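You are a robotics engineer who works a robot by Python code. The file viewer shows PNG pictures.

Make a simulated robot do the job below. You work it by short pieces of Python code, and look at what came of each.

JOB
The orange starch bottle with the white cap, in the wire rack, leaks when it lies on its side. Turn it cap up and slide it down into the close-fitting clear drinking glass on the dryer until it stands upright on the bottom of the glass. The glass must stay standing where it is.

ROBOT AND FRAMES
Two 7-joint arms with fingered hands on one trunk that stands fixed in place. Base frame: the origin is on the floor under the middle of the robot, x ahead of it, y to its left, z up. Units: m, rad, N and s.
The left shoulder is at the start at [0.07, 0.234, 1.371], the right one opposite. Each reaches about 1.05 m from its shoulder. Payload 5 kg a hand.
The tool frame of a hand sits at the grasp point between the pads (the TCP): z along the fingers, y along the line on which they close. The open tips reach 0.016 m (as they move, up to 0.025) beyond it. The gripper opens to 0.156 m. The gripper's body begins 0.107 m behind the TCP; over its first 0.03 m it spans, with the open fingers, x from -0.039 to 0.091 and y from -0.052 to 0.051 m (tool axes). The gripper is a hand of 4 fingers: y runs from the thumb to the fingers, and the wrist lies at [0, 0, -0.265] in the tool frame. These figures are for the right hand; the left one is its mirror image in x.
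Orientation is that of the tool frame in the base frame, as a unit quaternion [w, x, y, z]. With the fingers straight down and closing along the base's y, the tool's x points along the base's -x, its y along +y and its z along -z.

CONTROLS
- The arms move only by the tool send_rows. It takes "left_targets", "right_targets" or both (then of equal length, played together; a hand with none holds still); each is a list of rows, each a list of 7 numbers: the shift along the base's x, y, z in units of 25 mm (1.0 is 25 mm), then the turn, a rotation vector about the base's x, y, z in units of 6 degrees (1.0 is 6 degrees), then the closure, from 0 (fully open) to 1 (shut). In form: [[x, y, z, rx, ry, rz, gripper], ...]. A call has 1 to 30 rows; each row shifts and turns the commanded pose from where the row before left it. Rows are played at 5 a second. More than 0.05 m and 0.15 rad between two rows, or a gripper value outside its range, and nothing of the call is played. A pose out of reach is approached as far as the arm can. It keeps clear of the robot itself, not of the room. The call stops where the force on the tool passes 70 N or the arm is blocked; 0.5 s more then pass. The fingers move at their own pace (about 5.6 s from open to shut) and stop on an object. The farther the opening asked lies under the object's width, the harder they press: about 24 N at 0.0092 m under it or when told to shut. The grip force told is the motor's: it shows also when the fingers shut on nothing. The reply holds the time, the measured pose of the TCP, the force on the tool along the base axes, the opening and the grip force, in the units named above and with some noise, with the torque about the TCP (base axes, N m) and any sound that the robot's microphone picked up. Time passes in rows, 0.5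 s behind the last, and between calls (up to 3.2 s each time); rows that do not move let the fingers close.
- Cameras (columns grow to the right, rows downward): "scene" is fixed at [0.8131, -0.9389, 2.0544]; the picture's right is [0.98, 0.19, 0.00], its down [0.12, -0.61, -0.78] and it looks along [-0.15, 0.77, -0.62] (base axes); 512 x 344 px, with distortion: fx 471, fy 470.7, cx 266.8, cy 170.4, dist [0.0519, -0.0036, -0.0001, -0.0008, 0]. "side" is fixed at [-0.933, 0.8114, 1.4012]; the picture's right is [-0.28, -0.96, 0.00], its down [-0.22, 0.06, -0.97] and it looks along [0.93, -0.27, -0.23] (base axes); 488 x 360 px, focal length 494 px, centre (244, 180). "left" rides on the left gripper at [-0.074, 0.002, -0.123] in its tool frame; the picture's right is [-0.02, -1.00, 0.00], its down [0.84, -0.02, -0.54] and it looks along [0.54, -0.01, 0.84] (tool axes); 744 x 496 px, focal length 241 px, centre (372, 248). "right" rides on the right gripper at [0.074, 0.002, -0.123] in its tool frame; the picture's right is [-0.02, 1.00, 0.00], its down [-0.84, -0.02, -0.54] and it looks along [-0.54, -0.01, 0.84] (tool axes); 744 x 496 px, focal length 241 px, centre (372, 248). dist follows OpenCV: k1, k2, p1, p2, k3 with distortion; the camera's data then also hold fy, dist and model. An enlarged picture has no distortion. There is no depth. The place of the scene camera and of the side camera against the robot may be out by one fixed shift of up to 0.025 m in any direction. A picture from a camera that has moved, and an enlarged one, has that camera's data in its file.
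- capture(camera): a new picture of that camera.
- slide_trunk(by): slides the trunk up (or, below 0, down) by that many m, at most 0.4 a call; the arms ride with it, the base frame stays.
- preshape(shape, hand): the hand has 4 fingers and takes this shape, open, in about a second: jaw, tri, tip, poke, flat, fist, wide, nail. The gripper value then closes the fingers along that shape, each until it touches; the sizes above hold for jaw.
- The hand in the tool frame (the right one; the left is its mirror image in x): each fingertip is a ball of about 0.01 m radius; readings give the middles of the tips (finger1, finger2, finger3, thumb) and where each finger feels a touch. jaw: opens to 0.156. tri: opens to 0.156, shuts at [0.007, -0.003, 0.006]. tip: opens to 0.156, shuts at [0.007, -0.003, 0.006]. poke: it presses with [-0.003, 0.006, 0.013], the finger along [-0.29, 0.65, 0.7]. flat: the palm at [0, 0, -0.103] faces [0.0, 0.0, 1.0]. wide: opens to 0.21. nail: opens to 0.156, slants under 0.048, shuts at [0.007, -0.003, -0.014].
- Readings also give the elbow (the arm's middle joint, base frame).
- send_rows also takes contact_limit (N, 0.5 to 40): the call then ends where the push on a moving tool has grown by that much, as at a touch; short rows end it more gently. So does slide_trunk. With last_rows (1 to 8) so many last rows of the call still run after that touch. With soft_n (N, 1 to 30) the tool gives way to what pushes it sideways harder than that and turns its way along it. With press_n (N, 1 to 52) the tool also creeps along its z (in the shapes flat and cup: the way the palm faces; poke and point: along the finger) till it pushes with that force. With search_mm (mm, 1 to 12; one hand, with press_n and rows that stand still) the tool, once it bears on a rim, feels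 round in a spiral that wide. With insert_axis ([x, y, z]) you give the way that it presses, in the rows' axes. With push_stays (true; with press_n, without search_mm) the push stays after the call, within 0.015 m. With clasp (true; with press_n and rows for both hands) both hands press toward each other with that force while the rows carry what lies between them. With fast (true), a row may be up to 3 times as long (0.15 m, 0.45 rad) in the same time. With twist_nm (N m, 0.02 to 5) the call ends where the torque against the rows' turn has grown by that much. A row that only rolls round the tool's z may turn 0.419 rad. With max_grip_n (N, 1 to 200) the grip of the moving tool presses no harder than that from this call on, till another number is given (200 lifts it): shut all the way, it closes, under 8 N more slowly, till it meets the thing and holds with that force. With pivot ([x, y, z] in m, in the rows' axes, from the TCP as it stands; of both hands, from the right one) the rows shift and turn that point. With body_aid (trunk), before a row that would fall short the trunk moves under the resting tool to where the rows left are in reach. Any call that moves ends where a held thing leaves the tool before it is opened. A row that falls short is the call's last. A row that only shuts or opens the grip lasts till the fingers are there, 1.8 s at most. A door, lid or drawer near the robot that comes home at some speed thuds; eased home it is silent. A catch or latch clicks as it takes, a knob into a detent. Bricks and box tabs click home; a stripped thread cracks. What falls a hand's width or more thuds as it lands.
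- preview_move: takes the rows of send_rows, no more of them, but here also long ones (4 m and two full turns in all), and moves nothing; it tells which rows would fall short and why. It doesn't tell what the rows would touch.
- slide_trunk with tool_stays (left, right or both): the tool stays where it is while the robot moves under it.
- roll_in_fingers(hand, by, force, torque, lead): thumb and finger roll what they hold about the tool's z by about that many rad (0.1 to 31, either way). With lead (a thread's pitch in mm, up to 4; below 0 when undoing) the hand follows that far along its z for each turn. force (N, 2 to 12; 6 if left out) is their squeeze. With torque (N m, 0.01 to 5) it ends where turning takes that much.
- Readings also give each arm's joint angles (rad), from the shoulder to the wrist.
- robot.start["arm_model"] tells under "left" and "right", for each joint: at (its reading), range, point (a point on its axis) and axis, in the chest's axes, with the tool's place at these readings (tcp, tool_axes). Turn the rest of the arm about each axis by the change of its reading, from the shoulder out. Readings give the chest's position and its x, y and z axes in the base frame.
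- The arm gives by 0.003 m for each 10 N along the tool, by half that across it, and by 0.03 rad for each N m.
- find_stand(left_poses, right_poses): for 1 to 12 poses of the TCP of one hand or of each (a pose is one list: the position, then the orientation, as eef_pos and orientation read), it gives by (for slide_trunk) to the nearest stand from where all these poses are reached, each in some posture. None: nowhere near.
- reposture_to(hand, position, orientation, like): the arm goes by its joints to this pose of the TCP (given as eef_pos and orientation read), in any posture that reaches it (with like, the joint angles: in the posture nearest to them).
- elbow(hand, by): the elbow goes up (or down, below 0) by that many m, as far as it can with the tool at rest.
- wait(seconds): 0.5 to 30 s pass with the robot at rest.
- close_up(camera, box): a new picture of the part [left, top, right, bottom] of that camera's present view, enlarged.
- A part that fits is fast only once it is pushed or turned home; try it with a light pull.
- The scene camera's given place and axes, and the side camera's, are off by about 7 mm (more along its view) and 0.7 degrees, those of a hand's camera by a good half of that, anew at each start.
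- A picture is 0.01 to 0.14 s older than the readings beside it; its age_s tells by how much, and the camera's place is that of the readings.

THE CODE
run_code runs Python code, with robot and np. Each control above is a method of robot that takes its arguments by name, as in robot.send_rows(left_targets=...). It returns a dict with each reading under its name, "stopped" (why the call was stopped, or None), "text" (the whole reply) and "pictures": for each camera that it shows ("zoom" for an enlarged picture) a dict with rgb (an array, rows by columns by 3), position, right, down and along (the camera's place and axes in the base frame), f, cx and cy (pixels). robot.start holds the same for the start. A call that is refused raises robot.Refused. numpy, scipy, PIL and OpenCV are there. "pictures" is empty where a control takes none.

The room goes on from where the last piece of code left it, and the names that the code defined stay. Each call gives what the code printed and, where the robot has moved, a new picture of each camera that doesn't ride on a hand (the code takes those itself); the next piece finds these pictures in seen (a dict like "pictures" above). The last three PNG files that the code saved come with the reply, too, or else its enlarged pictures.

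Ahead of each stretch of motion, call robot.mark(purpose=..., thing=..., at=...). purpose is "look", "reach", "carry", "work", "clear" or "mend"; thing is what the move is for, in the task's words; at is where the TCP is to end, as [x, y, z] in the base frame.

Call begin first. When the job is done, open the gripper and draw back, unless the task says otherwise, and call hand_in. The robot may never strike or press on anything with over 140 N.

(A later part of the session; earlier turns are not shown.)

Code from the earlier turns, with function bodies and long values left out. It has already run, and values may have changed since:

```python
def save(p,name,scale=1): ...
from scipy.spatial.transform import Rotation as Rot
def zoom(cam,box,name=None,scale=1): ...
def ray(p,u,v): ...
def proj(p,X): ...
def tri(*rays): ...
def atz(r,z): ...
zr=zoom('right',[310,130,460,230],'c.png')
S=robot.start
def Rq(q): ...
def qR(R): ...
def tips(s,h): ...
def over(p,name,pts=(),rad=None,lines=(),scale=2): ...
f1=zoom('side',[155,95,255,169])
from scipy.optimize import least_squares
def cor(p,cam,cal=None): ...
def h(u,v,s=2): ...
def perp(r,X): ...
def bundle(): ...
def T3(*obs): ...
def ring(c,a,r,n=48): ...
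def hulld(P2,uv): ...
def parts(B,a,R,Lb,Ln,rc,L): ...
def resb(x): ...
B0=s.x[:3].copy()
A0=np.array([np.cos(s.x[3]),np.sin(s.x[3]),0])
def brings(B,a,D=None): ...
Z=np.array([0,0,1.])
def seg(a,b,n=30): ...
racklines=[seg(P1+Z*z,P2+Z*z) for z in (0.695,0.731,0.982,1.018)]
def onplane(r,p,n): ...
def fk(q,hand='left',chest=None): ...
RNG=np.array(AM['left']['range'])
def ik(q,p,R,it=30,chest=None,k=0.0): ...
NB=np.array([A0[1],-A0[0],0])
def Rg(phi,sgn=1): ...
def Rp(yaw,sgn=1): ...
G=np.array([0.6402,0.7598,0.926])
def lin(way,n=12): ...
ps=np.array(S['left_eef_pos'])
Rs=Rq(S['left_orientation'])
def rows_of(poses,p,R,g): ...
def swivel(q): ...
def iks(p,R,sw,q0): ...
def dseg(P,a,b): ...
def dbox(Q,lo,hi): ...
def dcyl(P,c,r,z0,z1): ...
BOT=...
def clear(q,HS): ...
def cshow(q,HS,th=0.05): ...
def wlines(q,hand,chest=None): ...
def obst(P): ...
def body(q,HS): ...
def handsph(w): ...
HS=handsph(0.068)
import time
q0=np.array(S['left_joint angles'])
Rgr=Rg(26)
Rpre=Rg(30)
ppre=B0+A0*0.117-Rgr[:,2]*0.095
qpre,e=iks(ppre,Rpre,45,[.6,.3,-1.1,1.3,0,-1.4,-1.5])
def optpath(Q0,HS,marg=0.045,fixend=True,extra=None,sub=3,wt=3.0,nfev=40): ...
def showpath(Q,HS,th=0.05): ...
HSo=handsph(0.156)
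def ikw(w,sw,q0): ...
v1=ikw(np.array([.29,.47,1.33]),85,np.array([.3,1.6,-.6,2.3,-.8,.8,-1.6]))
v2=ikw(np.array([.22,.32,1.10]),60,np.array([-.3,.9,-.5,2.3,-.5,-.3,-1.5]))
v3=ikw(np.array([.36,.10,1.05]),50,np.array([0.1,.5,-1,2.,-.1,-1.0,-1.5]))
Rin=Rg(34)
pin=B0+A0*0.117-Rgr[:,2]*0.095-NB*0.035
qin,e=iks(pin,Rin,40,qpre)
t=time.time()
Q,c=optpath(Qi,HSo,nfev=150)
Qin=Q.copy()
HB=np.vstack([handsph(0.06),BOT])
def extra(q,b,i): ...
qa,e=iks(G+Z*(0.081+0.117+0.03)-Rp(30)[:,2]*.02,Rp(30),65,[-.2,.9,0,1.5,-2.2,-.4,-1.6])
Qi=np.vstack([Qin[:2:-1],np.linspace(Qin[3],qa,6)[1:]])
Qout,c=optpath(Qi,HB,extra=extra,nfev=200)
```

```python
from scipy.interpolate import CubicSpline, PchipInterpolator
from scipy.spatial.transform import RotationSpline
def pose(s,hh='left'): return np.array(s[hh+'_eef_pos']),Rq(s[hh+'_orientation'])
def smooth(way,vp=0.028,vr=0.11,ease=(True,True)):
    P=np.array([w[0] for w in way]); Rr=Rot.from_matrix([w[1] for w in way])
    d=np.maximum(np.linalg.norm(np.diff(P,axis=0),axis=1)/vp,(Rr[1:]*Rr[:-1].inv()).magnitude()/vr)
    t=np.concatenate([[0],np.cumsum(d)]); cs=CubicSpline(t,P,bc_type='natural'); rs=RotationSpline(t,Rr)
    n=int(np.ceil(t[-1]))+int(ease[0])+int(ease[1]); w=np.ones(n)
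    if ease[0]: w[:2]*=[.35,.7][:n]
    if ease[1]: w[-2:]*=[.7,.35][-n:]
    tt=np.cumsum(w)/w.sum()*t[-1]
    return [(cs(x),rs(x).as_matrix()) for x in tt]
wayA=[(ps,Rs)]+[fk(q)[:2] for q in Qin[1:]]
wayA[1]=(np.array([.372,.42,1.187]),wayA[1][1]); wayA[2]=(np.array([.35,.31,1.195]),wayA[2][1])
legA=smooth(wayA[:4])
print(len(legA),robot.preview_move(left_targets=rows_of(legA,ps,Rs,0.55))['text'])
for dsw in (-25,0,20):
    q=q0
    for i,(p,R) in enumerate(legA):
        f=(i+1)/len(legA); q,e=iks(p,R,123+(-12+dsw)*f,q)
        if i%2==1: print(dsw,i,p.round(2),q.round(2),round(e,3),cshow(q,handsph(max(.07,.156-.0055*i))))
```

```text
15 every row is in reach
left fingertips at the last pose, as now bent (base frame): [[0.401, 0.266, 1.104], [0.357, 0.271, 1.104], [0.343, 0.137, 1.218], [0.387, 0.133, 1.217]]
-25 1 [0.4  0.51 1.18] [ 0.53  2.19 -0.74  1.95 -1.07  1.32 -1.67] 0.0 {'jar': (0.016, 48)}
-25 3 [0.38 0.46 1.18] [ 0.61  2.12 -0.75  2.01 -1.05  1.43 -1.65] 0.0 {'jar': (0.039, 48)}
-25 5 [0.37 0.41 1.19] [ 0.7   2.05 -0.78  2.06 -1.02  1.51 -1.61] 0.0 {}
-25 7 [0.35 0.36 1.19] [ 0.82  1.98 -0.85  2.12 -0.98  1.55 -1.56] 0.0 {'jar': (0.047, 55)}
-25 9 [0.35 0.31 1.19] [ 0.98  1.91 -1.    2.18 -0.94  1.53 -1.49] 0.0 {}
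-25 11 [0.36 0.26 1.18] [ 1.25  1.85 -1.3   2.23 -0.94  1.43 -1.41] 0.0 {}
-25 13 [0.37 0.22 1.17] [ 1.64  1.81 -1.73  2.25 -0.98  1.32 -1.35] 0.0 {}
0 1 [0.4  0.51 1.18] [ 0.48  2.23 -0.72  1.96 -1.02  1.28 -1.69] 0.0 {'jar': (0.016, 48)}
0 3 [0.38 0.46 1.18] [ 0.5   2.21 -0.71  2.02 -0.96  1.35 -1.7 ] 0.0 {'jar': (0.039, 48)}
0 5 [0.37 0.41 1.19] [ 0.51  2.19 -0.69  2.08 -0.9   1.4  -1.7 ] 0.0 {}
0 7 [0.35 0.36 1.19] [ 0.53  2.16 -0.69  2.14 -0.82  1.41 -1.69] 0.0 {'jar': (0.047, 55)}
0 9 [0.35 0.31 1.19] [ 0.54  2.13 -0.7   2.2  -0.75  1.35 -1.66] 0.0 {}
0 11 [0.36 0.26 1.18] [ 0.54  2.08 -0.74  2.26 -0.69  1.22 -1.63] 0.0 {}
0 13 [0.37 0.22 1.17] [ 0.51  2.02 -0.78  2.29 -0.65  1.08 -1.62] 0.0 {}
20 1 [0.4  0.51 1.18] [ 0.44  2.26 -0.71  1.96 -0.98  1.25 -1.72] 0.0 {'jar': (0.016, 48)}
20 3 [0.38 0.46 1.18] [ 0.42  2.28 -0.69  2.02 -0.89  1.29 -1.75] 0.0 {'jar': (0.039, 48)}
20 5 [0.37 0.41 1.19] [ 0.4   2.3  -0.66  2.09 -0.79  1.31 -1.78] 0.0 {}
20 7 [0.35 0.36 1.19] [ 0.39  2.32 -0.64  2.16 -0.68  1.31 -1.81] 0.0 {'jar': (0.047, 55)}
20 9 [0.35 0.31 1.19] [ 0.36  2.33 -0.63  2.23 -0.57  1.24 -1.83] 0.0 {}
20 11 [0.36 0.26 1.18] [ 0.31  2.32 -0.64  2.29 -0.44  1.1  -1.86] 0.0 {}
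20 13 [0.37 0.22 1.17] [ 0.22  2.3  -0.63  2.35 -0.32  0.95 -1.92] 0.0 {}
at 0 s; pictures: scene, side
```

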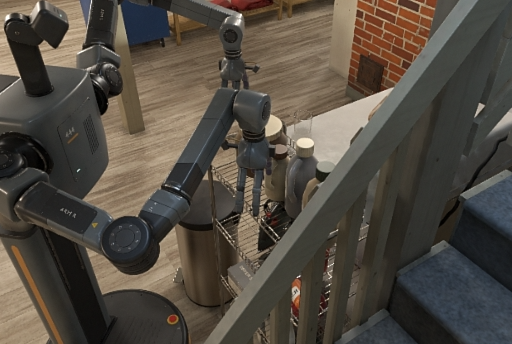

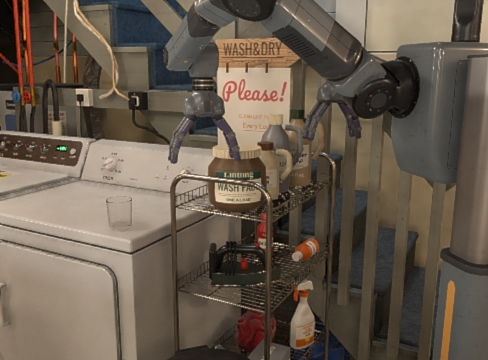

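```python
def brief(s):
    print('stopped:',s['stopped'],'t',s.get('time'))
    for k in s:
        if k.startswith('left_') or k=='chest position': print(' ',k,s[k])
    extra_=[l for l in s['text'].split('\n') if not l.startswith(('left_','right_','chest','time','trunk'))]
    print('  swivel %.0f'%swivel(s['left_joint angles']),extra_)
robot.mark(purpose='reach',thing='orange starch bottle',at=[float(v) for v in legA[-1][0]])
st=robot.send_rows(left_targets=rows_of(legA,ps,Rs,0.53)); cmd=legA[-1]
brief(st)
```

```text
stopped: None t 3.5
  left_eef_pos [0.371, 0.2049, 1.1674]
  left_orientation [-0.022, 0.047, 0.937, -0.344]
  left_force [-0.1, -0.3, -0.1]
  left_moment [-0.01, -0.01, -0.01]
  left_gripper_width 0.073
  left_grasp_force 0.1
  left_shape jaw
  left_fingertips [[-0.0219, 0.0467, 0.0065], [0.0225, 0.0462, 0.0063], [0.0222, -0.0461, 0.0058], [-0.0218, -0.0453, 0.006]]
  left_joint angles [0.529, 1.991, -0.803, 2.307, -0.661, 1.049, -1.592]
  left_elbow [0.0295, 0.5626, 1.4893]
  chest position [0.0003, -0.0003, 1.3723]
  swivel 110 ["left joints allow a turn about the tool's z of: [1.571, -5.236]"]
at 4 s; pictures: scene, side
```

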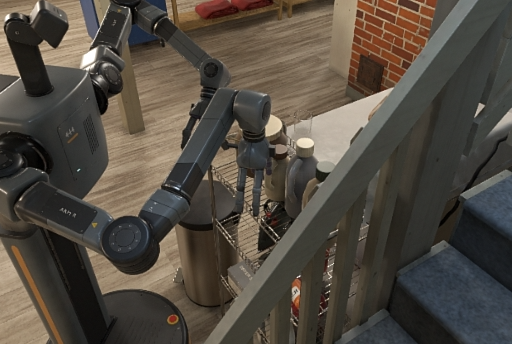

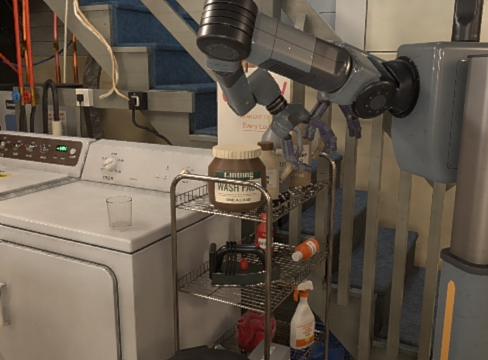

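```python
p_,R_=pose(st)
a=zoom('side',[255,95,365,176]); b=zoom('scene',[160,70,280,151])
L1=robot.capture(camera='left')['pictures']['left']; st1=st
def fing(w,y2=.065,z2=-.055,y3=None):
    y=w/2+.01
    return [np.array([[.022*sx,.037*sy,-.11],[.022*sx,y2*sy,z2],[.022*sx,(y3 or y)*sy,-.02],[.022*sx,y*sy,.006]]) for sx in(-1,1) for sy in(-1,1)]
Ls=[p_+f@R_.T for f in fing(.073)]
over(cor(a,'side'),'a.png',lines=Ls,pts=np.vstack(Ls));over(cor(b,'scene'),'b.png',lines=Ls,pts=np.vstack(Ls));over(cor(L1,'left'),'c.png',lines=Ls,pts=np.vstack(Ls));
```

```text
at 4 s; pictures: a.png, b.png, c.png
```

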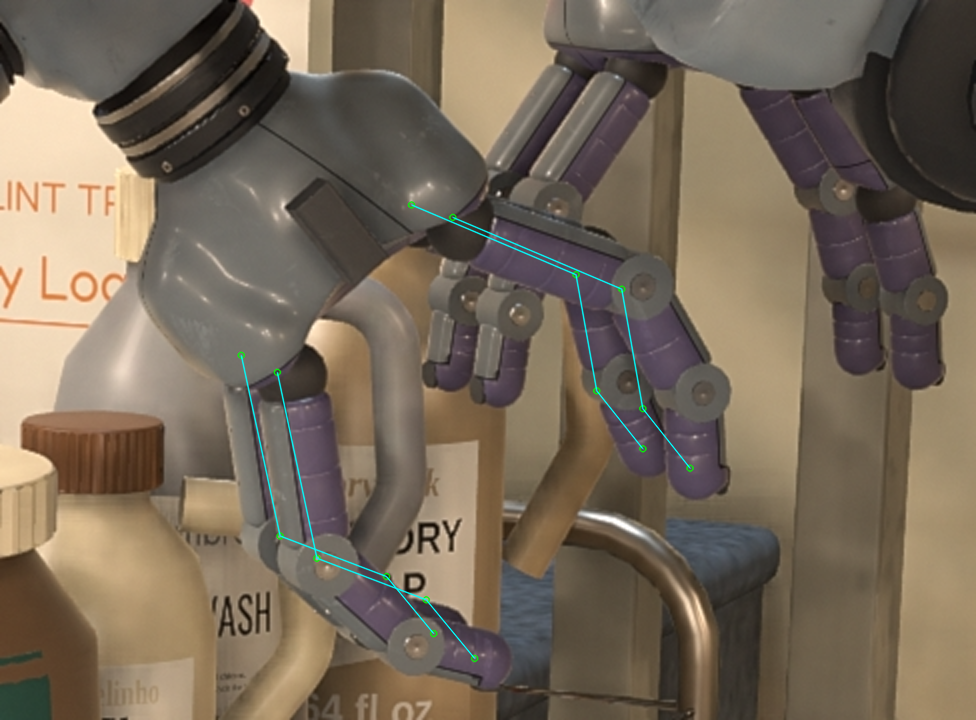

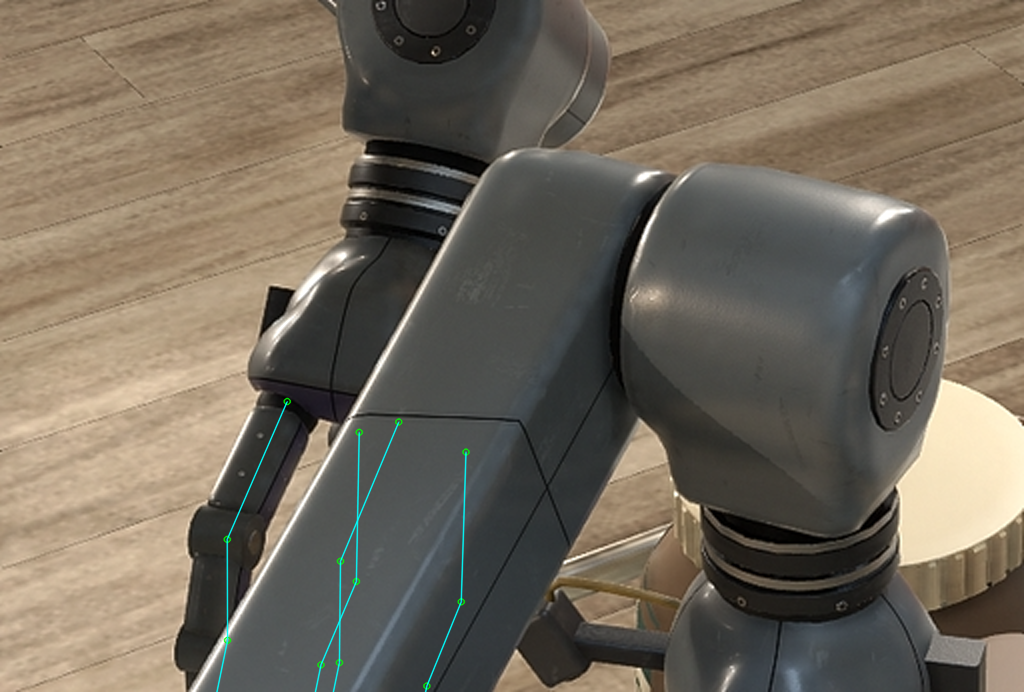

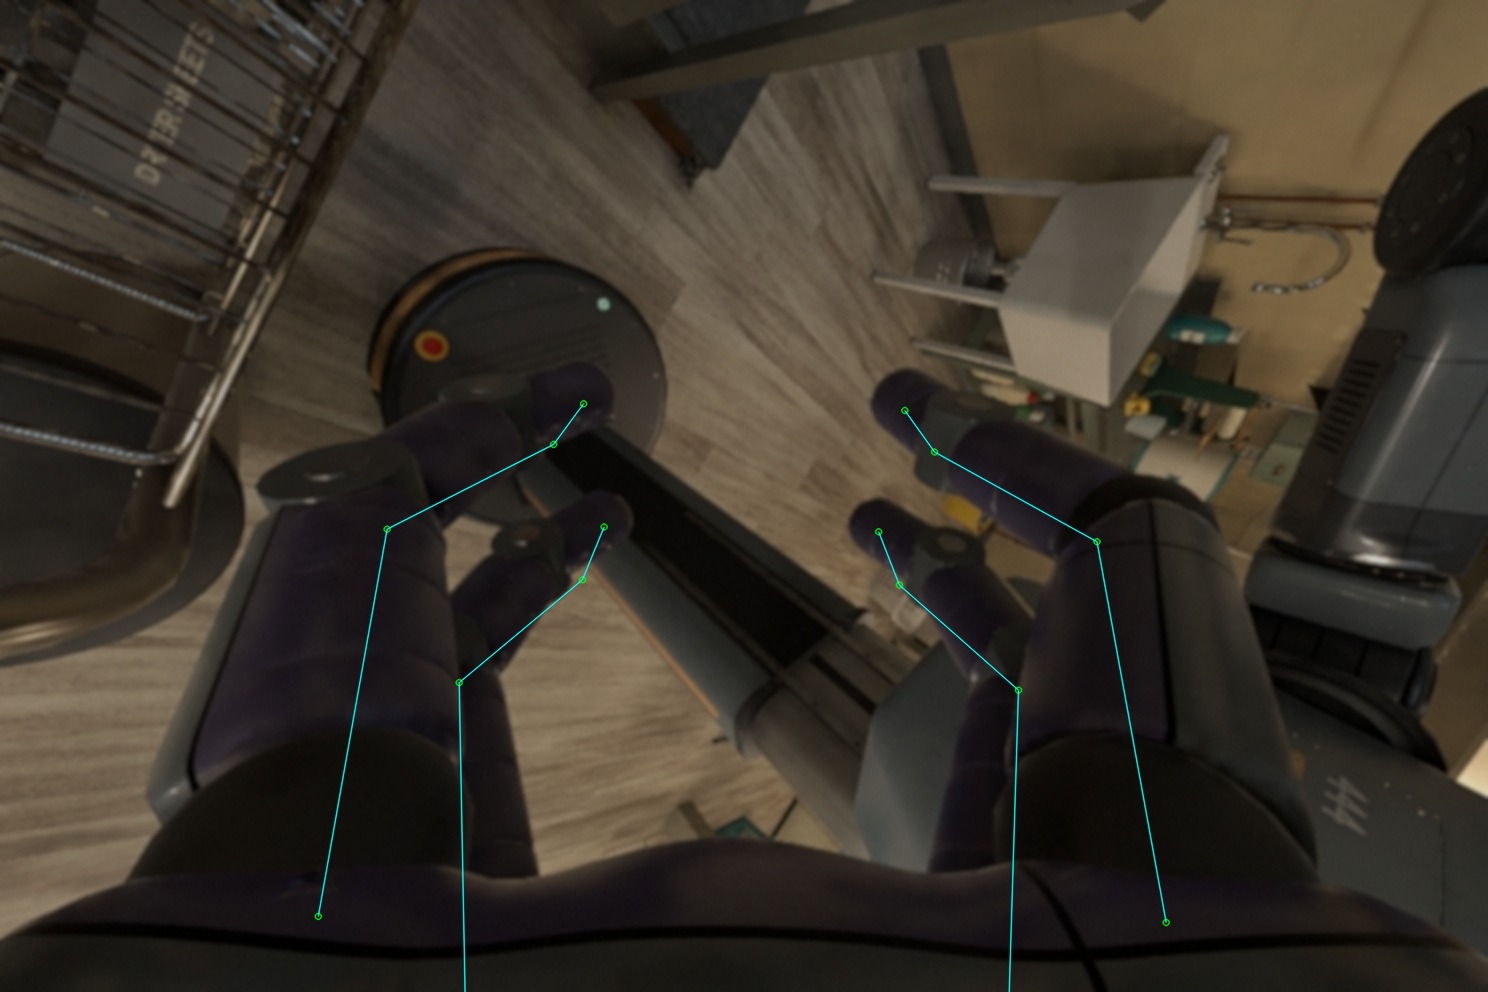

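```python
ac=cor(a,'side')
for nm,xx,uvs in (('base',.022,[(291,377),(461,226)]),('j2',.034,[(326,569),(645,286)]),('j3',.033,[(416,647),(703,392)]),('tip',.022,[(481,659),(696,470)])):
    print(nm,[(onplane(ray(ac,*h(*u)),p_+R_[:,0]*xx,R_[:,0])-p_)@R_ for u in uvs])
fc=cor(f1,'side')
for nm,xx,uvs in (('base',.022,[(362,218),(618,212)]),('j2',.034,[(248,407),(751,388)]),('j3',.033,[(203,549),(797,524)]),('tip',.022,[(189,637),(796,606)])):
    print(nm,[(onplane(ray(fc,*h(*u)),ps+Rs[:,0]*xx,Rs[:,0])-ps)@Rs for u in uvs])
```

```text
base [array([ 0.022 ,  0.0346, -0.1056]), array([ 0.022 , -0.0373, -0.1059])]
j2 [array([ 0.034 ,  0.0663, -0.054 ]), array([ 0.034 , -0.069 , -0.0543])]
j3 [array([ 0.033 ,  0.06  , -0.0139]), array([ 0.033 , -0.0628, -0.0143])]
tip [array([0.022 , 0.045 , 0.0078]), array([ 0.022 , -0.0476,  0.0081])]
base [array([ 0.022 ,  0.0361, -0.1089]), array([ 0.022 , -0.0366, -0.1085])]
j2 [array([ 0.034 ,  0.0712, -0.0594]), array([ 0.034 , -0.0718, -0.0592])]
j3 [array([ 0.033 ,  0.0845, -0.0204]), array([ 0.033 , -0.0854, -0.0195])]
tip [array([0.022 , 0.0875, 0.006 ]), array([ 0.022 , -0.0882,  0.0062])]
at 4 s; pictures: none, as the robot has not moved
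```

```python
from functools import lru_cache
@lru_cache(None)
def fjoints(y):
    def f(x):
        a1=x[0];a2=a1-x[1];a3=a2-.66*x[1]
        b=np.array([.036,-.108]);j2=b+.0606*np.array([np.sin(a1),np.cos(a1)]);j3=j2+.041*np.array([np.sin(a2),np.cos(a2)]);t=j3+.0267*np.array([np.sin(a3),np.cos(a3)])
        return np.array([b,j2,j3,t])
    s=least_squares(lambda x:f(x)[3]-[y,.006],[.55,.7],xtol=1e-12,gtol=1e-14); return f(s.x)
print(fjoints(.046),fjoints(.088),fjoints(.026))
def handsph(w,wcap=None):
    L=[[0,0,-.195,.03],[0,0,-.16,.043],[-.078,0,-.128,.021],[-.06,0,-.14,.015],[.04,0,-.135,.018]]
    for sx in(-1,1):
        J=fjoints(round((wcap if (wcap and sx<0) else w)/2+.01,4))
        for sy in(-1,1):
            L.append([.018*sx,.03*sy,-.128,.026])
            b,k,d,t=[np.array([.022*sx,j[0]*sy,j[1],r]) for j,r in zip(J,(.013,.012,.0105,.01))]
            L+=list(np.linspace(b,k,5)[1:])+list(np.linspace(k,d,6)[1:])+list(np.linspace(d,t,4)[1:])
    return np.array(L)
def dls(q,poses,W=np.ones(7),lam=1e-4,k=0,sub=4):
    out=[];q=np.array(q,float);p0,R0_=fk(q)[:2]
    for pz in poses:
        for p,R in lin([(p0,R0_),pz],sub):
            for it in range(3):
                pc,Rc,pts,axs=fk(q)
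                e=np.concatenate([p-pc,0.3*Rot.from_matrix(R@Rc.T).as_rotvec()])
                J=np.vstack([np.cross(axs,pc-pts).T,0.3*axs.T])*W
                Jp=J.T@np.linalg.inv(J@J.T+lam*np.eye(6))
                q=np.clip(q+W*(Jp@e),RNG[:,0],RNG[:,1])
        p0,R0_=pz; out.append(q.copy())
    return np.array(out)
print(dls(q0,legA)[-1],st['left_joint angles'])
HS=handsph(.07)
legB=smooth([cmd]+wayA[4:11]); qq=dls(st['left_joint angles'],legB); showpath(qq[1::2],HS,.06)
print('joint-linear')
for j in (7,8,9,10): print(j,min(min(v[0] for v in clear(q,HS).values()) for q in np.linspace(st['left_joint angles'],Qin[j],15)))
# final grasp room against roll distance
for d in (.03,.035,.04,.045,.05):
  for phi in (32,34,36):
    R=Rg(phi); w=.066; tipZ=-.016
    tip=B0+A0*.117+NB*(d-np.sqrt(.04**2-tipZ**2))+Z*tipZ
    p=tip+R[:,1]*np.sign(R[:,1]@NB)*(w/2+.01)-R[:,2]*.006
    q,e=iks(p,R,45,qpre); print(d,phi,round(e,4),cshow(q,handsph(w),.04))
print(Rg(30))
```

```text
[[ 0.036  -0.108 ]
 [ 0.0676 -0.0563]
 [ 0.0614 -0.0158]
 [ 0.046   0.006 ]] [[ 0.036  -0.108 ]
 [ 0.0723 -0.0595]
 [ 0.0852 -0.0205]
 [ 0.088   0.006 ]] [[ 0.036  -0.108 ]
 [ 0.0582 -0.0516]
 [ 0.045  -0.0128]
 [ 0.026   0.006 ]]
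[ 0.5154  1.9918 -0.7974  2.2964 -0.655   1.0537 -1.6048] [0.529, 1.991, -0.803, 2.307, -0.661, 1.049, -1.592]
[ 0.51  1.94 -0.84  2.32 -0.65  0.95 -1.58] p [0.38 0.18 1.15] z [-0.03 -0.7  -0.72] cap [ 1.   -0.05  0.  ] sw 109 {}
[ 0.47  1.83 -0.92  2.35 -0.63  0.73 -1.57] p [0.4  0.13 1.13] z [ 0.06 -0.78 -0.62] cap [1.   0.07 0.01] sw 105 {'jar': (0.048, 12), 'jugs': (0.046, 35)}
[ 0.42  1.72 -1.    2.38 -0.61  0.5  -1.55] p [0.41 0.09 1.11] z [ 0.17 -0.84 -0.52] cap [ 0.97  0.23 -0.04] sw 100 {'jar': (0.052, 12), 'jugs': (0.051, 35)}
[ 0.36  1.59 -1.07  2.39 -0.57  0.27 -1.52] p [0.43 0.05 1.09] z [ 0.29 -0.85 -0.44] cap [ 0.91  0.39 -0.14] sw 94 {'hoop': (0.044, 12)}
[ 0.31  1.45 -1.12  2.36 -0.54  0.09 -1.47] p [0.44 0.03 1.06] z [ 0.38 -0.83 -0.41] cap [ 0.81  0.51 -0.28] sw 87 {'hoop': (0.051, 11)}
[ 0.31  1.3  -1.21  2.3  -0.52 -0.1  -1.4 ] p [0.46 0.01 1.02] z [ 0.48 -0.77 -0.42] cap [ 0.67  0.63 -0.4 ] sw 79 {'top': (0.047, 35), 'hoop': (0.058, 10)}
[ 0.32  1.15 -1.27  2.23 -0.46 -0.3  -1.38] p [0.49 0.   0.97] z [ 0.57 -0.68 -0.46] cap [ 0.5   0.73 -0.47] sw 71 {'top': (0.055, 35)}
[ 0.33  0.99 -1.32  2.13 -0.4  -0.52 -1.37] p [ 0.51 -0.    0.93] z [ 0.64 -0.55 -0.53] cap [ 0.32  0.82 -0.47] sw 63 {}
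[ 0.35  0.83 -1.33  2.03 -0.33 -0.75 -1.36] p [ 0.54 -0.    0.88] z [ 0.69 -0.39 -0.61] cap [ 0.12  0.89 -0.43] sw 55 {}
[ 0.38  0.69 -1.32  1.92 -0.25 -0.97 -1.35] p [0.57 0.01 0.85] z [ 0.7  -0.21 -0.68] cap [-0.08  0.93 -0.36] sw 50 {'top': (0.057, 42), 'hoop': (0.054, 4)}
[ 0.39  0.62 -1.31  1.86 -0.22 -1.08 -1.34] p [0.59 0.01 0.84] z [ 0.69 -0.11 -0.72] cap [-0.19  0.93 -0.32] sw 48 {'top': (0.057, 42), 'hoop': (0.051, 4)}
joint-linear
7 0.008
8 -0.012
9 -0.037
10 -0.069
0.03 32 0.0 {'top': (0.003, 28), 'floor': (0.004, 63), 'rail': (0.006, 82), 'hoop': (0.03, 2), 'red': (0.028, 47)}
0.03 34 0.0 {'top': (0.012, 28), 'floor': (0.004, 63), 'rail': (0.004, 82), 'hoop': (0.031, 2), 'red': (0.031, 47)}
0.03 36 0.0 {'top': (0.02, 28), 'floor': (0.004, 63), 'rail': (0.002, 82), 'hoop': (0.033, 2), 'red': (0.034, 47)}
0.035 32 0.0 {'top': (-0.001, 27), 'floor': (0.004, 63), 'rail': (0.009, 82), 'hoop': (0.03, 2), 'jugs': (0.037, 28), 'red': (0.023, 47)}
0.035 34 0.0 {'top': (0.008, 28), 'floor': (0.004, 63), 'rail': (0.007, 82), 'hoop': (0.031, 2), 'red': (0.026, 47)}
0.035 36 0.0 {'top': (0.016, 28), 'floor': (0.004, 63), 'rail': (0.005, 82), 'hoop': (0.033, 2), 'red': (0.029, 47)}
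0.04 32 0.0 {'top': (-0.006, 27), 'floor': (0.004, 63), 'rail': (0.013, 81), 'hoop': (0.03, 2), 'jugs': (0.032, 28), 'red': (0.018, 47)}
0.04 34 0.0 {'top': (0.004, 27), 'floor': (0.004, 63), 'rail': (0.011, 81), 'hoop': (0.031, 2), 'red': (0.021, 47)}
0.04 36 0.0 {'top': (0.012, 28), 'floor': (0.004, 63), 'rail': (0.008, 81), 'hoop': (0.033, 2), 'red': (0.024, 47)}
0.045 32 0.0 {'top': (-0.01, 27), 'floor': (0.004, 63), 'rail': (0.016, 81), 'hoop': (0.03, 2), 'jugs': (0.028, 28), 'red': (0.013, 47)}
0.045 34 0.0 {'top': (-0.001, 27), 'floor': (0.004, 63), 'rail': (0.014, 81), 'hoop': (0.031, 2), 'jugs': (0.037, 28), 'red': (0.016, 47)}
0.045 36 0.0 {'top': (0.008, 27), 'floor': (0.004, 63), 'rail': (0.012, 81), 'hoop': (0.032, 2), 'red': (0.019, 47)}
0.05 32 0.0 {'top': (-0.015, 27), 'floor': (0.004, 63), 'rail': (0.02, 81), 'hoop': (0.03, 2), 'jugs': (0.023, 28), 'red': (0.008, 47)}
0.05 34 0.0 {'top': (-0.006, 27), 'floor': (0.004, 63), 'rail': (0.018, 81), 'hoop': (0.031, 2), 'jugs': (0.032, 28), 'red': (0.011, 47)}
0.05 36 0.0 {'top': (0.003, 27), 'floor': (0.004, 63), 'rail': (0.016, 81), 'hoop': (0.032, 2), 'red': (0.014, 47)}
[[ 0.6506 -0.6577  0.3797]
 [-0.7594 -0.5634  0.3253]
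 [-0.     -0.5    -0.866 ]]
at 4 s; pictures: none, as the robot has not moved
```

```python
def probe(poses,start,g=0.55):
    out=[]
    sub=poses if len(poses)<=26 else poses[1::2]+([poses[-1]] if len(poses)%2 else [])
    for a_ in (0,2.4,-2.4):
        ex=[(sub[-1][0],sub[-1][1]@Rot.from_rotvec([0,0,a_*k/4]).as_matrix()) for k in (1,2,3,4)] if a_ else []
        out.append((a_,robot.preview_move(left_targets=rows_of(sub+ex,*start,g))['text'].split('\n')[0]))
    return out
Rin=Rg(30); tip_in=B0+A0*.07-NB*.075+Z*.045
pin=tip_in-Rin[:,1]*.043-Rin[:,2]*.006
wayB=[cmd]+wayA[4:10]+[(wayA[10][0]+np.array([.01,-.008,-.005]),wayA[10][1]),(wayA[11][0]+np.array([.035,-.015,-.008]),wayA[11][1]),(pin,Rin)]
legB=smooth(wayB); print(len(legB),pin); qq=dls(st['left_joint angles'],legB); showpath(qq[1::2],HS,.06);showpath(qq[-1:],HS,.06)
print(probe(legB,cmd))
print([min(min(v[0] for v in clear(q+np.array([0,0,0,0,d_,0,-d_]),HS).values()) for d_ in np.linspace(-1,1,9)) for q in qq[8:13]])
```

```text
28 [0.6951 0.047  0.7999]
[ 0.51  1.94 -0.84  2.32 -0.65  0.95 -1.58] p [0.38 0.18 1.15] z [-0.03 -0.7  -0.72] cap [ 1.   -0.05  0.  ] sw 109 {}
[ 0.47  1.83 -0.92  2.35 -0.63  0.74 -1.57] p [0.4  0.13 1.13] z [ 0.06 -0.78 -0.62] cap [1.   0.07 0.01] sw 105 {'jar': (0.048, 12), 'jugs': (0.046, 35)}
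[ 0.42  1.72 -1.    2.38 -0.61  0.51 -1.55] p [0.41 0.09 1.11] z [ 0.17 -0.84 -0.52] cap [ 0.97  0.22 -0.04] sw 100 {'jar': (0.051, 12), 'jugs': (0.05, 35)}
[ 0.37  1.59 -1.06  2.39 -0.57  0.28 -1.52] p [0.43 0.05 1.1 ] z [ 0.28 -0.85 -0.44] cap [ 0.92  0.38 -0.14] sw 94 {'hoop': (0.044, 12)}
[ 0.31  1.46 -1.12  2.37 -0.54  0.1  -1.47] p [0.44 0.03 1.07] z [ 0.38 -0.83 -0.41] cap [ 0.82  0.51 -0.27] sw 88 {'hoop': (0.05, 11)}
[ 0.31  1.32 -1.2   2.31 -0.52 -0.08 -1.41] p [0.46 0.02 1.03] z [ 0.47 -0.78 -0.41] cap [ 0.68  0.62 -0.39] sw 80 {'top': (0.048, 35), 'hoop': (0.058, 10)}
[ 0.32  1.16 -1.27  2.23 -0.47 -0.28 -1.38] p [0.48 0.   0.98] z [ 0.56 -0.69 -0.45] cap [ 0.52  0.72 -0.46] sw 71 {'top': (0.054, 35)}
[ 0.33  1.01 -1.31  2.14 -0.4  -0.5  -1.37] p [ 0.51 -0.    0.93] z [ 0.63 -0.57 -0.52] cap [ 0.34  0.81 -0.47] sw 64 {}
[ 0.35  0.85 -1.33  2.04 -0.33 -0.73 -1.36] p [ 0.54 -0.    0.89] z [ 0.68 -0.41 -0.6 ] cap [ 0.14  0.89 -0.44] sw 56 {}
[ 0.38  0.7  -1.33  1.92 -0.26 -0.94 -1.35] p [0.57 0.   0.86] z [ 0.7  -0.23 -0.68] cap [-0.06  0.93 -0.37] sw 51 {'top': (0.059, 42), 'hoop': (0.053, 4)}
[ 0.43  0.53 -1.3   1.76 -0.19 -1.13 -1.34] p [0.61 0.01 0.83] z [ 0.68 -0.05 -0.73] cap [-0.26  0.92 -0.29] sw 46 {'top': (0.057, 4), 'hoop': (0.048, 3)}
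[ 0.49  0.37 -1.27  1.56 -0.09 -1.29 -1.33] p [0.65 0.02 0.81] z [ 0.61  0.13 -0.78] cap [-0.44  0.88 -0.19] sw 43 {'top': (0.053, 3), 'hoop': (0.042, 2)}
[ 0.58  0.23 -1.21  1.35  0.05 -1.41 -1.38] p [0.68 0.04 0.8 ] z [ 0.47  0.27 -0.84] cap [-0.59  0.81 -0.07] sw 41 {'top': (0.035, 38), 'rail': (0.038, 63), 'hoop': (0.036, 2), 'chest': (0.05, 0)}
[ 0.63  0.15 -1.18  1.21  0.12 -1.46 -1.41] p [0.7  0.05 0.8 ] z [ 0.38  0.33 -0.87] cap [-0.65  0.76 -0.  ] sw 39 {'top': (0.024, 34), 'rail': (0.031, 63), 'hoop': (0.047, 2), 'jugs': (0.05, 38), 'chest': (0.04, 0)}
[ 0.63  0.15 -1.18  1.21  0.12 -1.46 -1.41] p [0.7  0.05 0.8 ] z [ 0.38  0.33 -0.87] cap [-0.65  0.76 -0.  ] sw 39 {'top': (0.024, 34), 'rail': (0.031, 63), 'hoop': (0.047, 2), 'jugs': (0.05, 38), 'chest': (0.04, 0)}
[(0, 'every row is in reach'), (2.4, 'left hand would fall short: row 18 (row 18: joint 3, 7 at its end (1 is at the shoulder); short by 0.001 m and 0.122 rad; another posture of the arm reaches the last pose; with body_aid the robot looks for a place from which the rows are in reach)'), (-2.4, 'every row is in reach')]
[0.005, 0.019, -0.006, -0.0, 0.02]
at 4 s; pictures: scene, side
```

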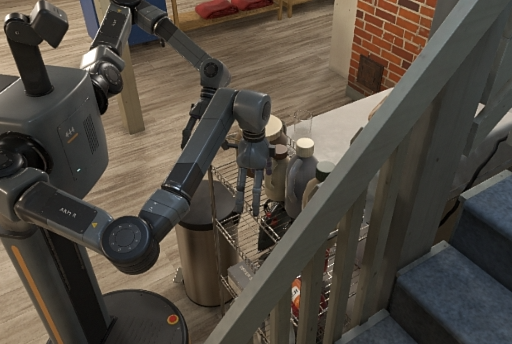

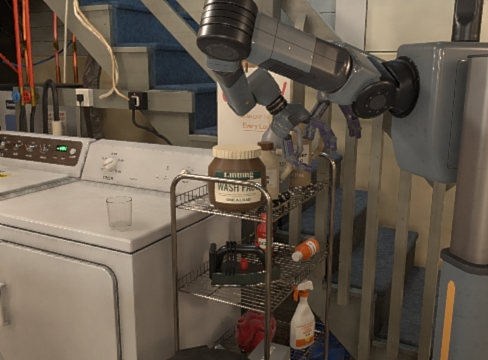

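```python
robot.mark(purpose='reach',thing='orange starch bottle',at=[float(v) for v in legB[-1][0]])
st=robot.send_rows(left_targets=rows_of(legB,*cmd,0.57)); cmd=legB[-1]
brief(st); print(cmd[0],cshow(st['left_joint angles'],handsph(.067)))
L2=robot.capture(camera='left')['pictures']['left']; st2=st
over(cor(L2,'left'),'a.png',lines=brings(B0,A0)+racklines[:2],pts=tips(st,'left'),rad=.01)
s2=zoom('side',[255,150,415,290]); over(cor(s2,'side'),'b.png',lines=brings(B0,A0),pts=tips(st,'left'),rad=.01)
r2=zoom('right',[240,60,510,240]); over(cor(r2,'right'),'c.png',lines=brings(B0,A0),pts=tips(st,'left'),rad=.01,scale=1.5)
```

```text
stopped: None t 9.6
  left_eef_pos [0.6938, 0.0468, 0.7986]
  left_orientation [-0.235, 0.878, -0.403, 0.109]
  left_force [0.4, -0.5, 0.3]
  left_moment [0.04, 0.03, 0.04]
  left_gripper_width 0.0665
  left_grasp_force 0.0
  left_shape jaw
  left_fingertips [[-0.0209, 0.0436, 0.0055], [0.0216, 0.0429, 0.0064], [0.0221, -0.0435, 0.0057], [-0.0215, -0.0428, 0.0066]]
  left_joint angles [0.693, 0.182, -1.276, 1.223, 0.208, -1.456, -1.346]
  left_elbow [0.3027, 0.2695, 1.1063]
  chest position [0.0005, -0.0005, 1.3723]
  swivel 46 ["left joints allow a turn about the tool's z of: [2.094, -2.967]"]
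[0.6951 0.047  0.7999] {'top': (0.025, 34), 'rail': (0.031, 63), 'hoop': (0.037, 2), 'chest': (0.049, 0)}
at 10 s; pictures: scene, side, a.png, b.png, c.png
```

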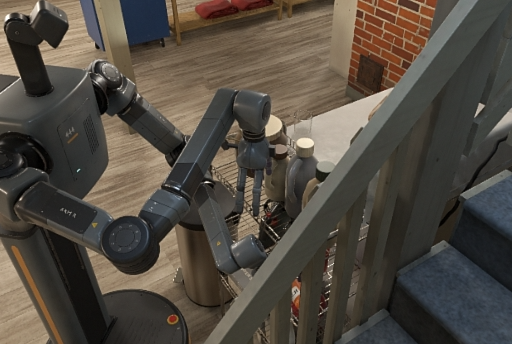

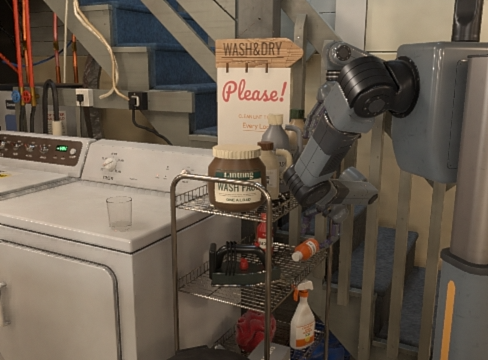

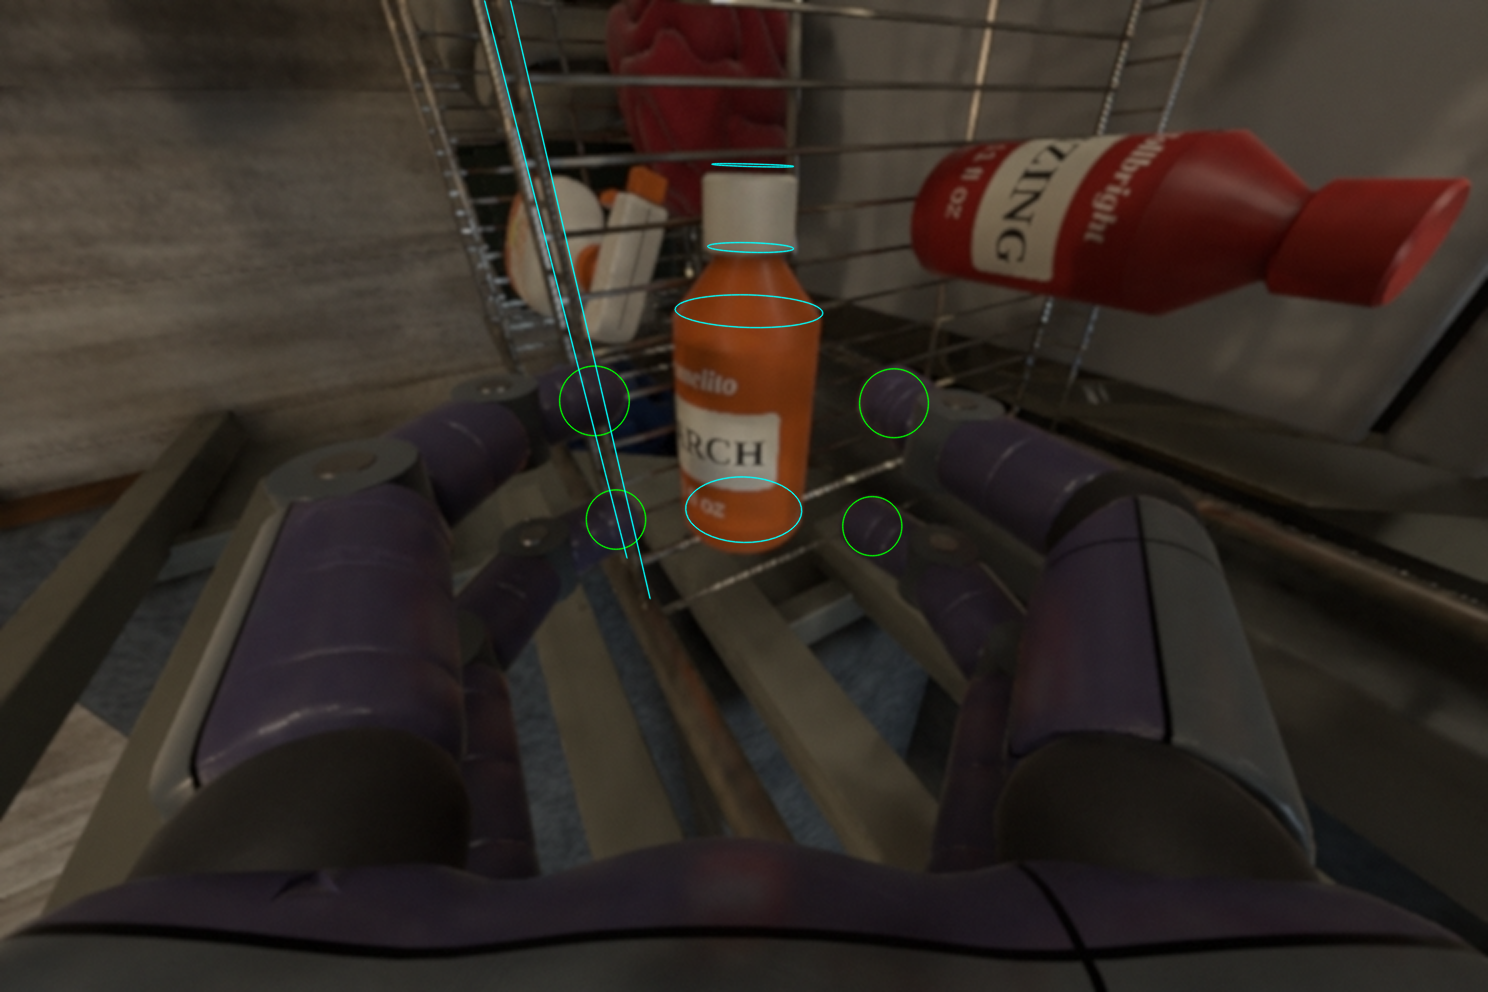

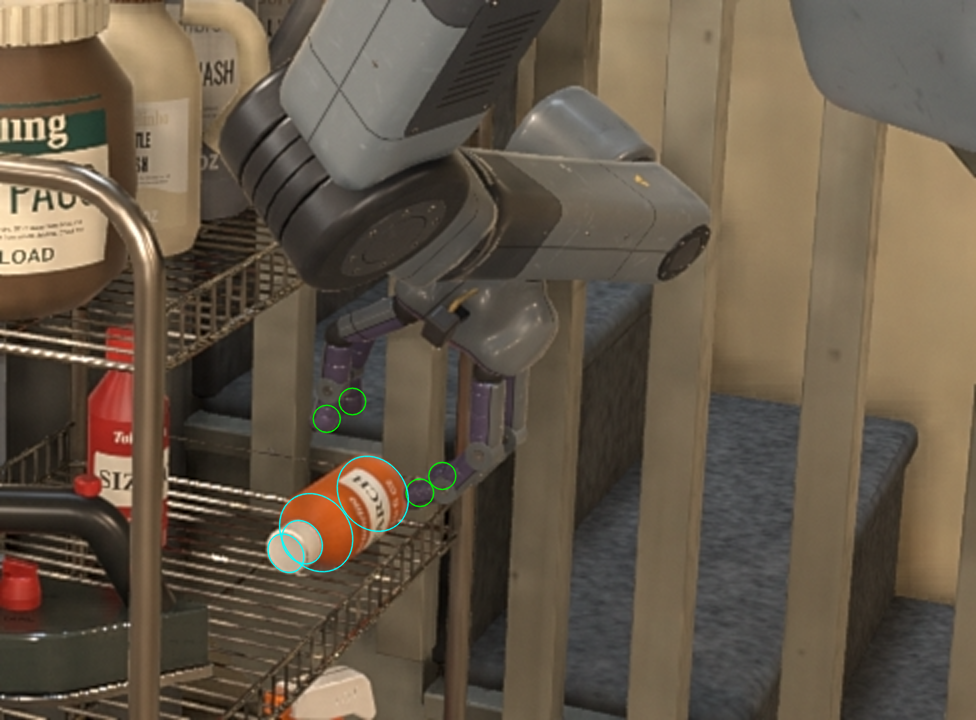

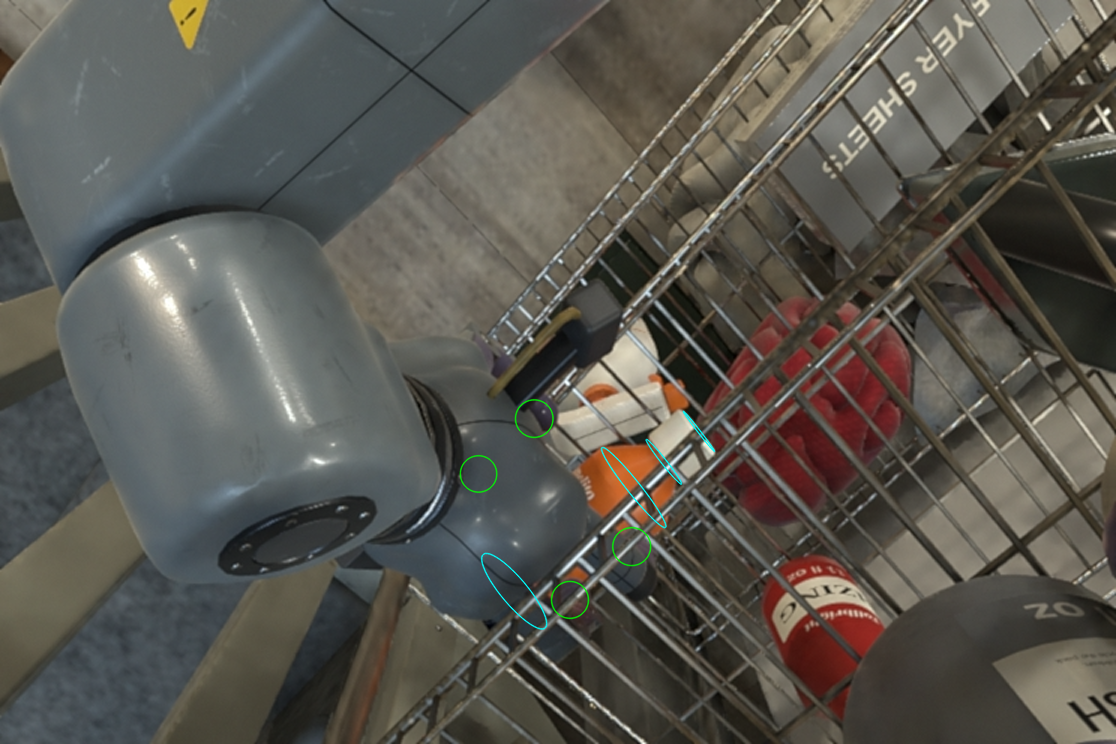

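```python
l2=zoom('left',[200,70,530,290]); over(cor(l2,'left'),'a.png',pts=tips(st,'left'),rad=.01)
s3=zoom('side',[280,205,365,268]); over(cor(s3,'side'),'b.png',pts=tips(st,'left'),rad=.01,lines=racklines[:2])
over(cor(zr,'right'),'c.png',lines=racklines,scale=2)
print(proj(cor(l2,'left'),tips(st,'left'))*2,proj(cor(s3,'side'),tips(st,'left'))*2)
for p in (L2,l2): print(p['position'],p['along'],p['right'])
```

```text
[[ 437.2884  587.0621]
 [ 485.9006  854.6649]
 [1063.9048  869.6314]
 [1112.713   592.4085]] [[478.332  465.4487]
 [528.2125 428.0772]
 [328.4454 262.6662]
 [271.4917 301.2088]]
[0.5976 0.0608 0.9045] [ 0.6813 -0.1337 -0.7197] [0.6419 0.5816 0.4997]
[0.5976 0.0608 0.9045] [ 0.6813 -0.1337 -0.7197] [0.6419 0.5816 0.4997]
at 10 s; pictures: a.png, b.png, c.png
```

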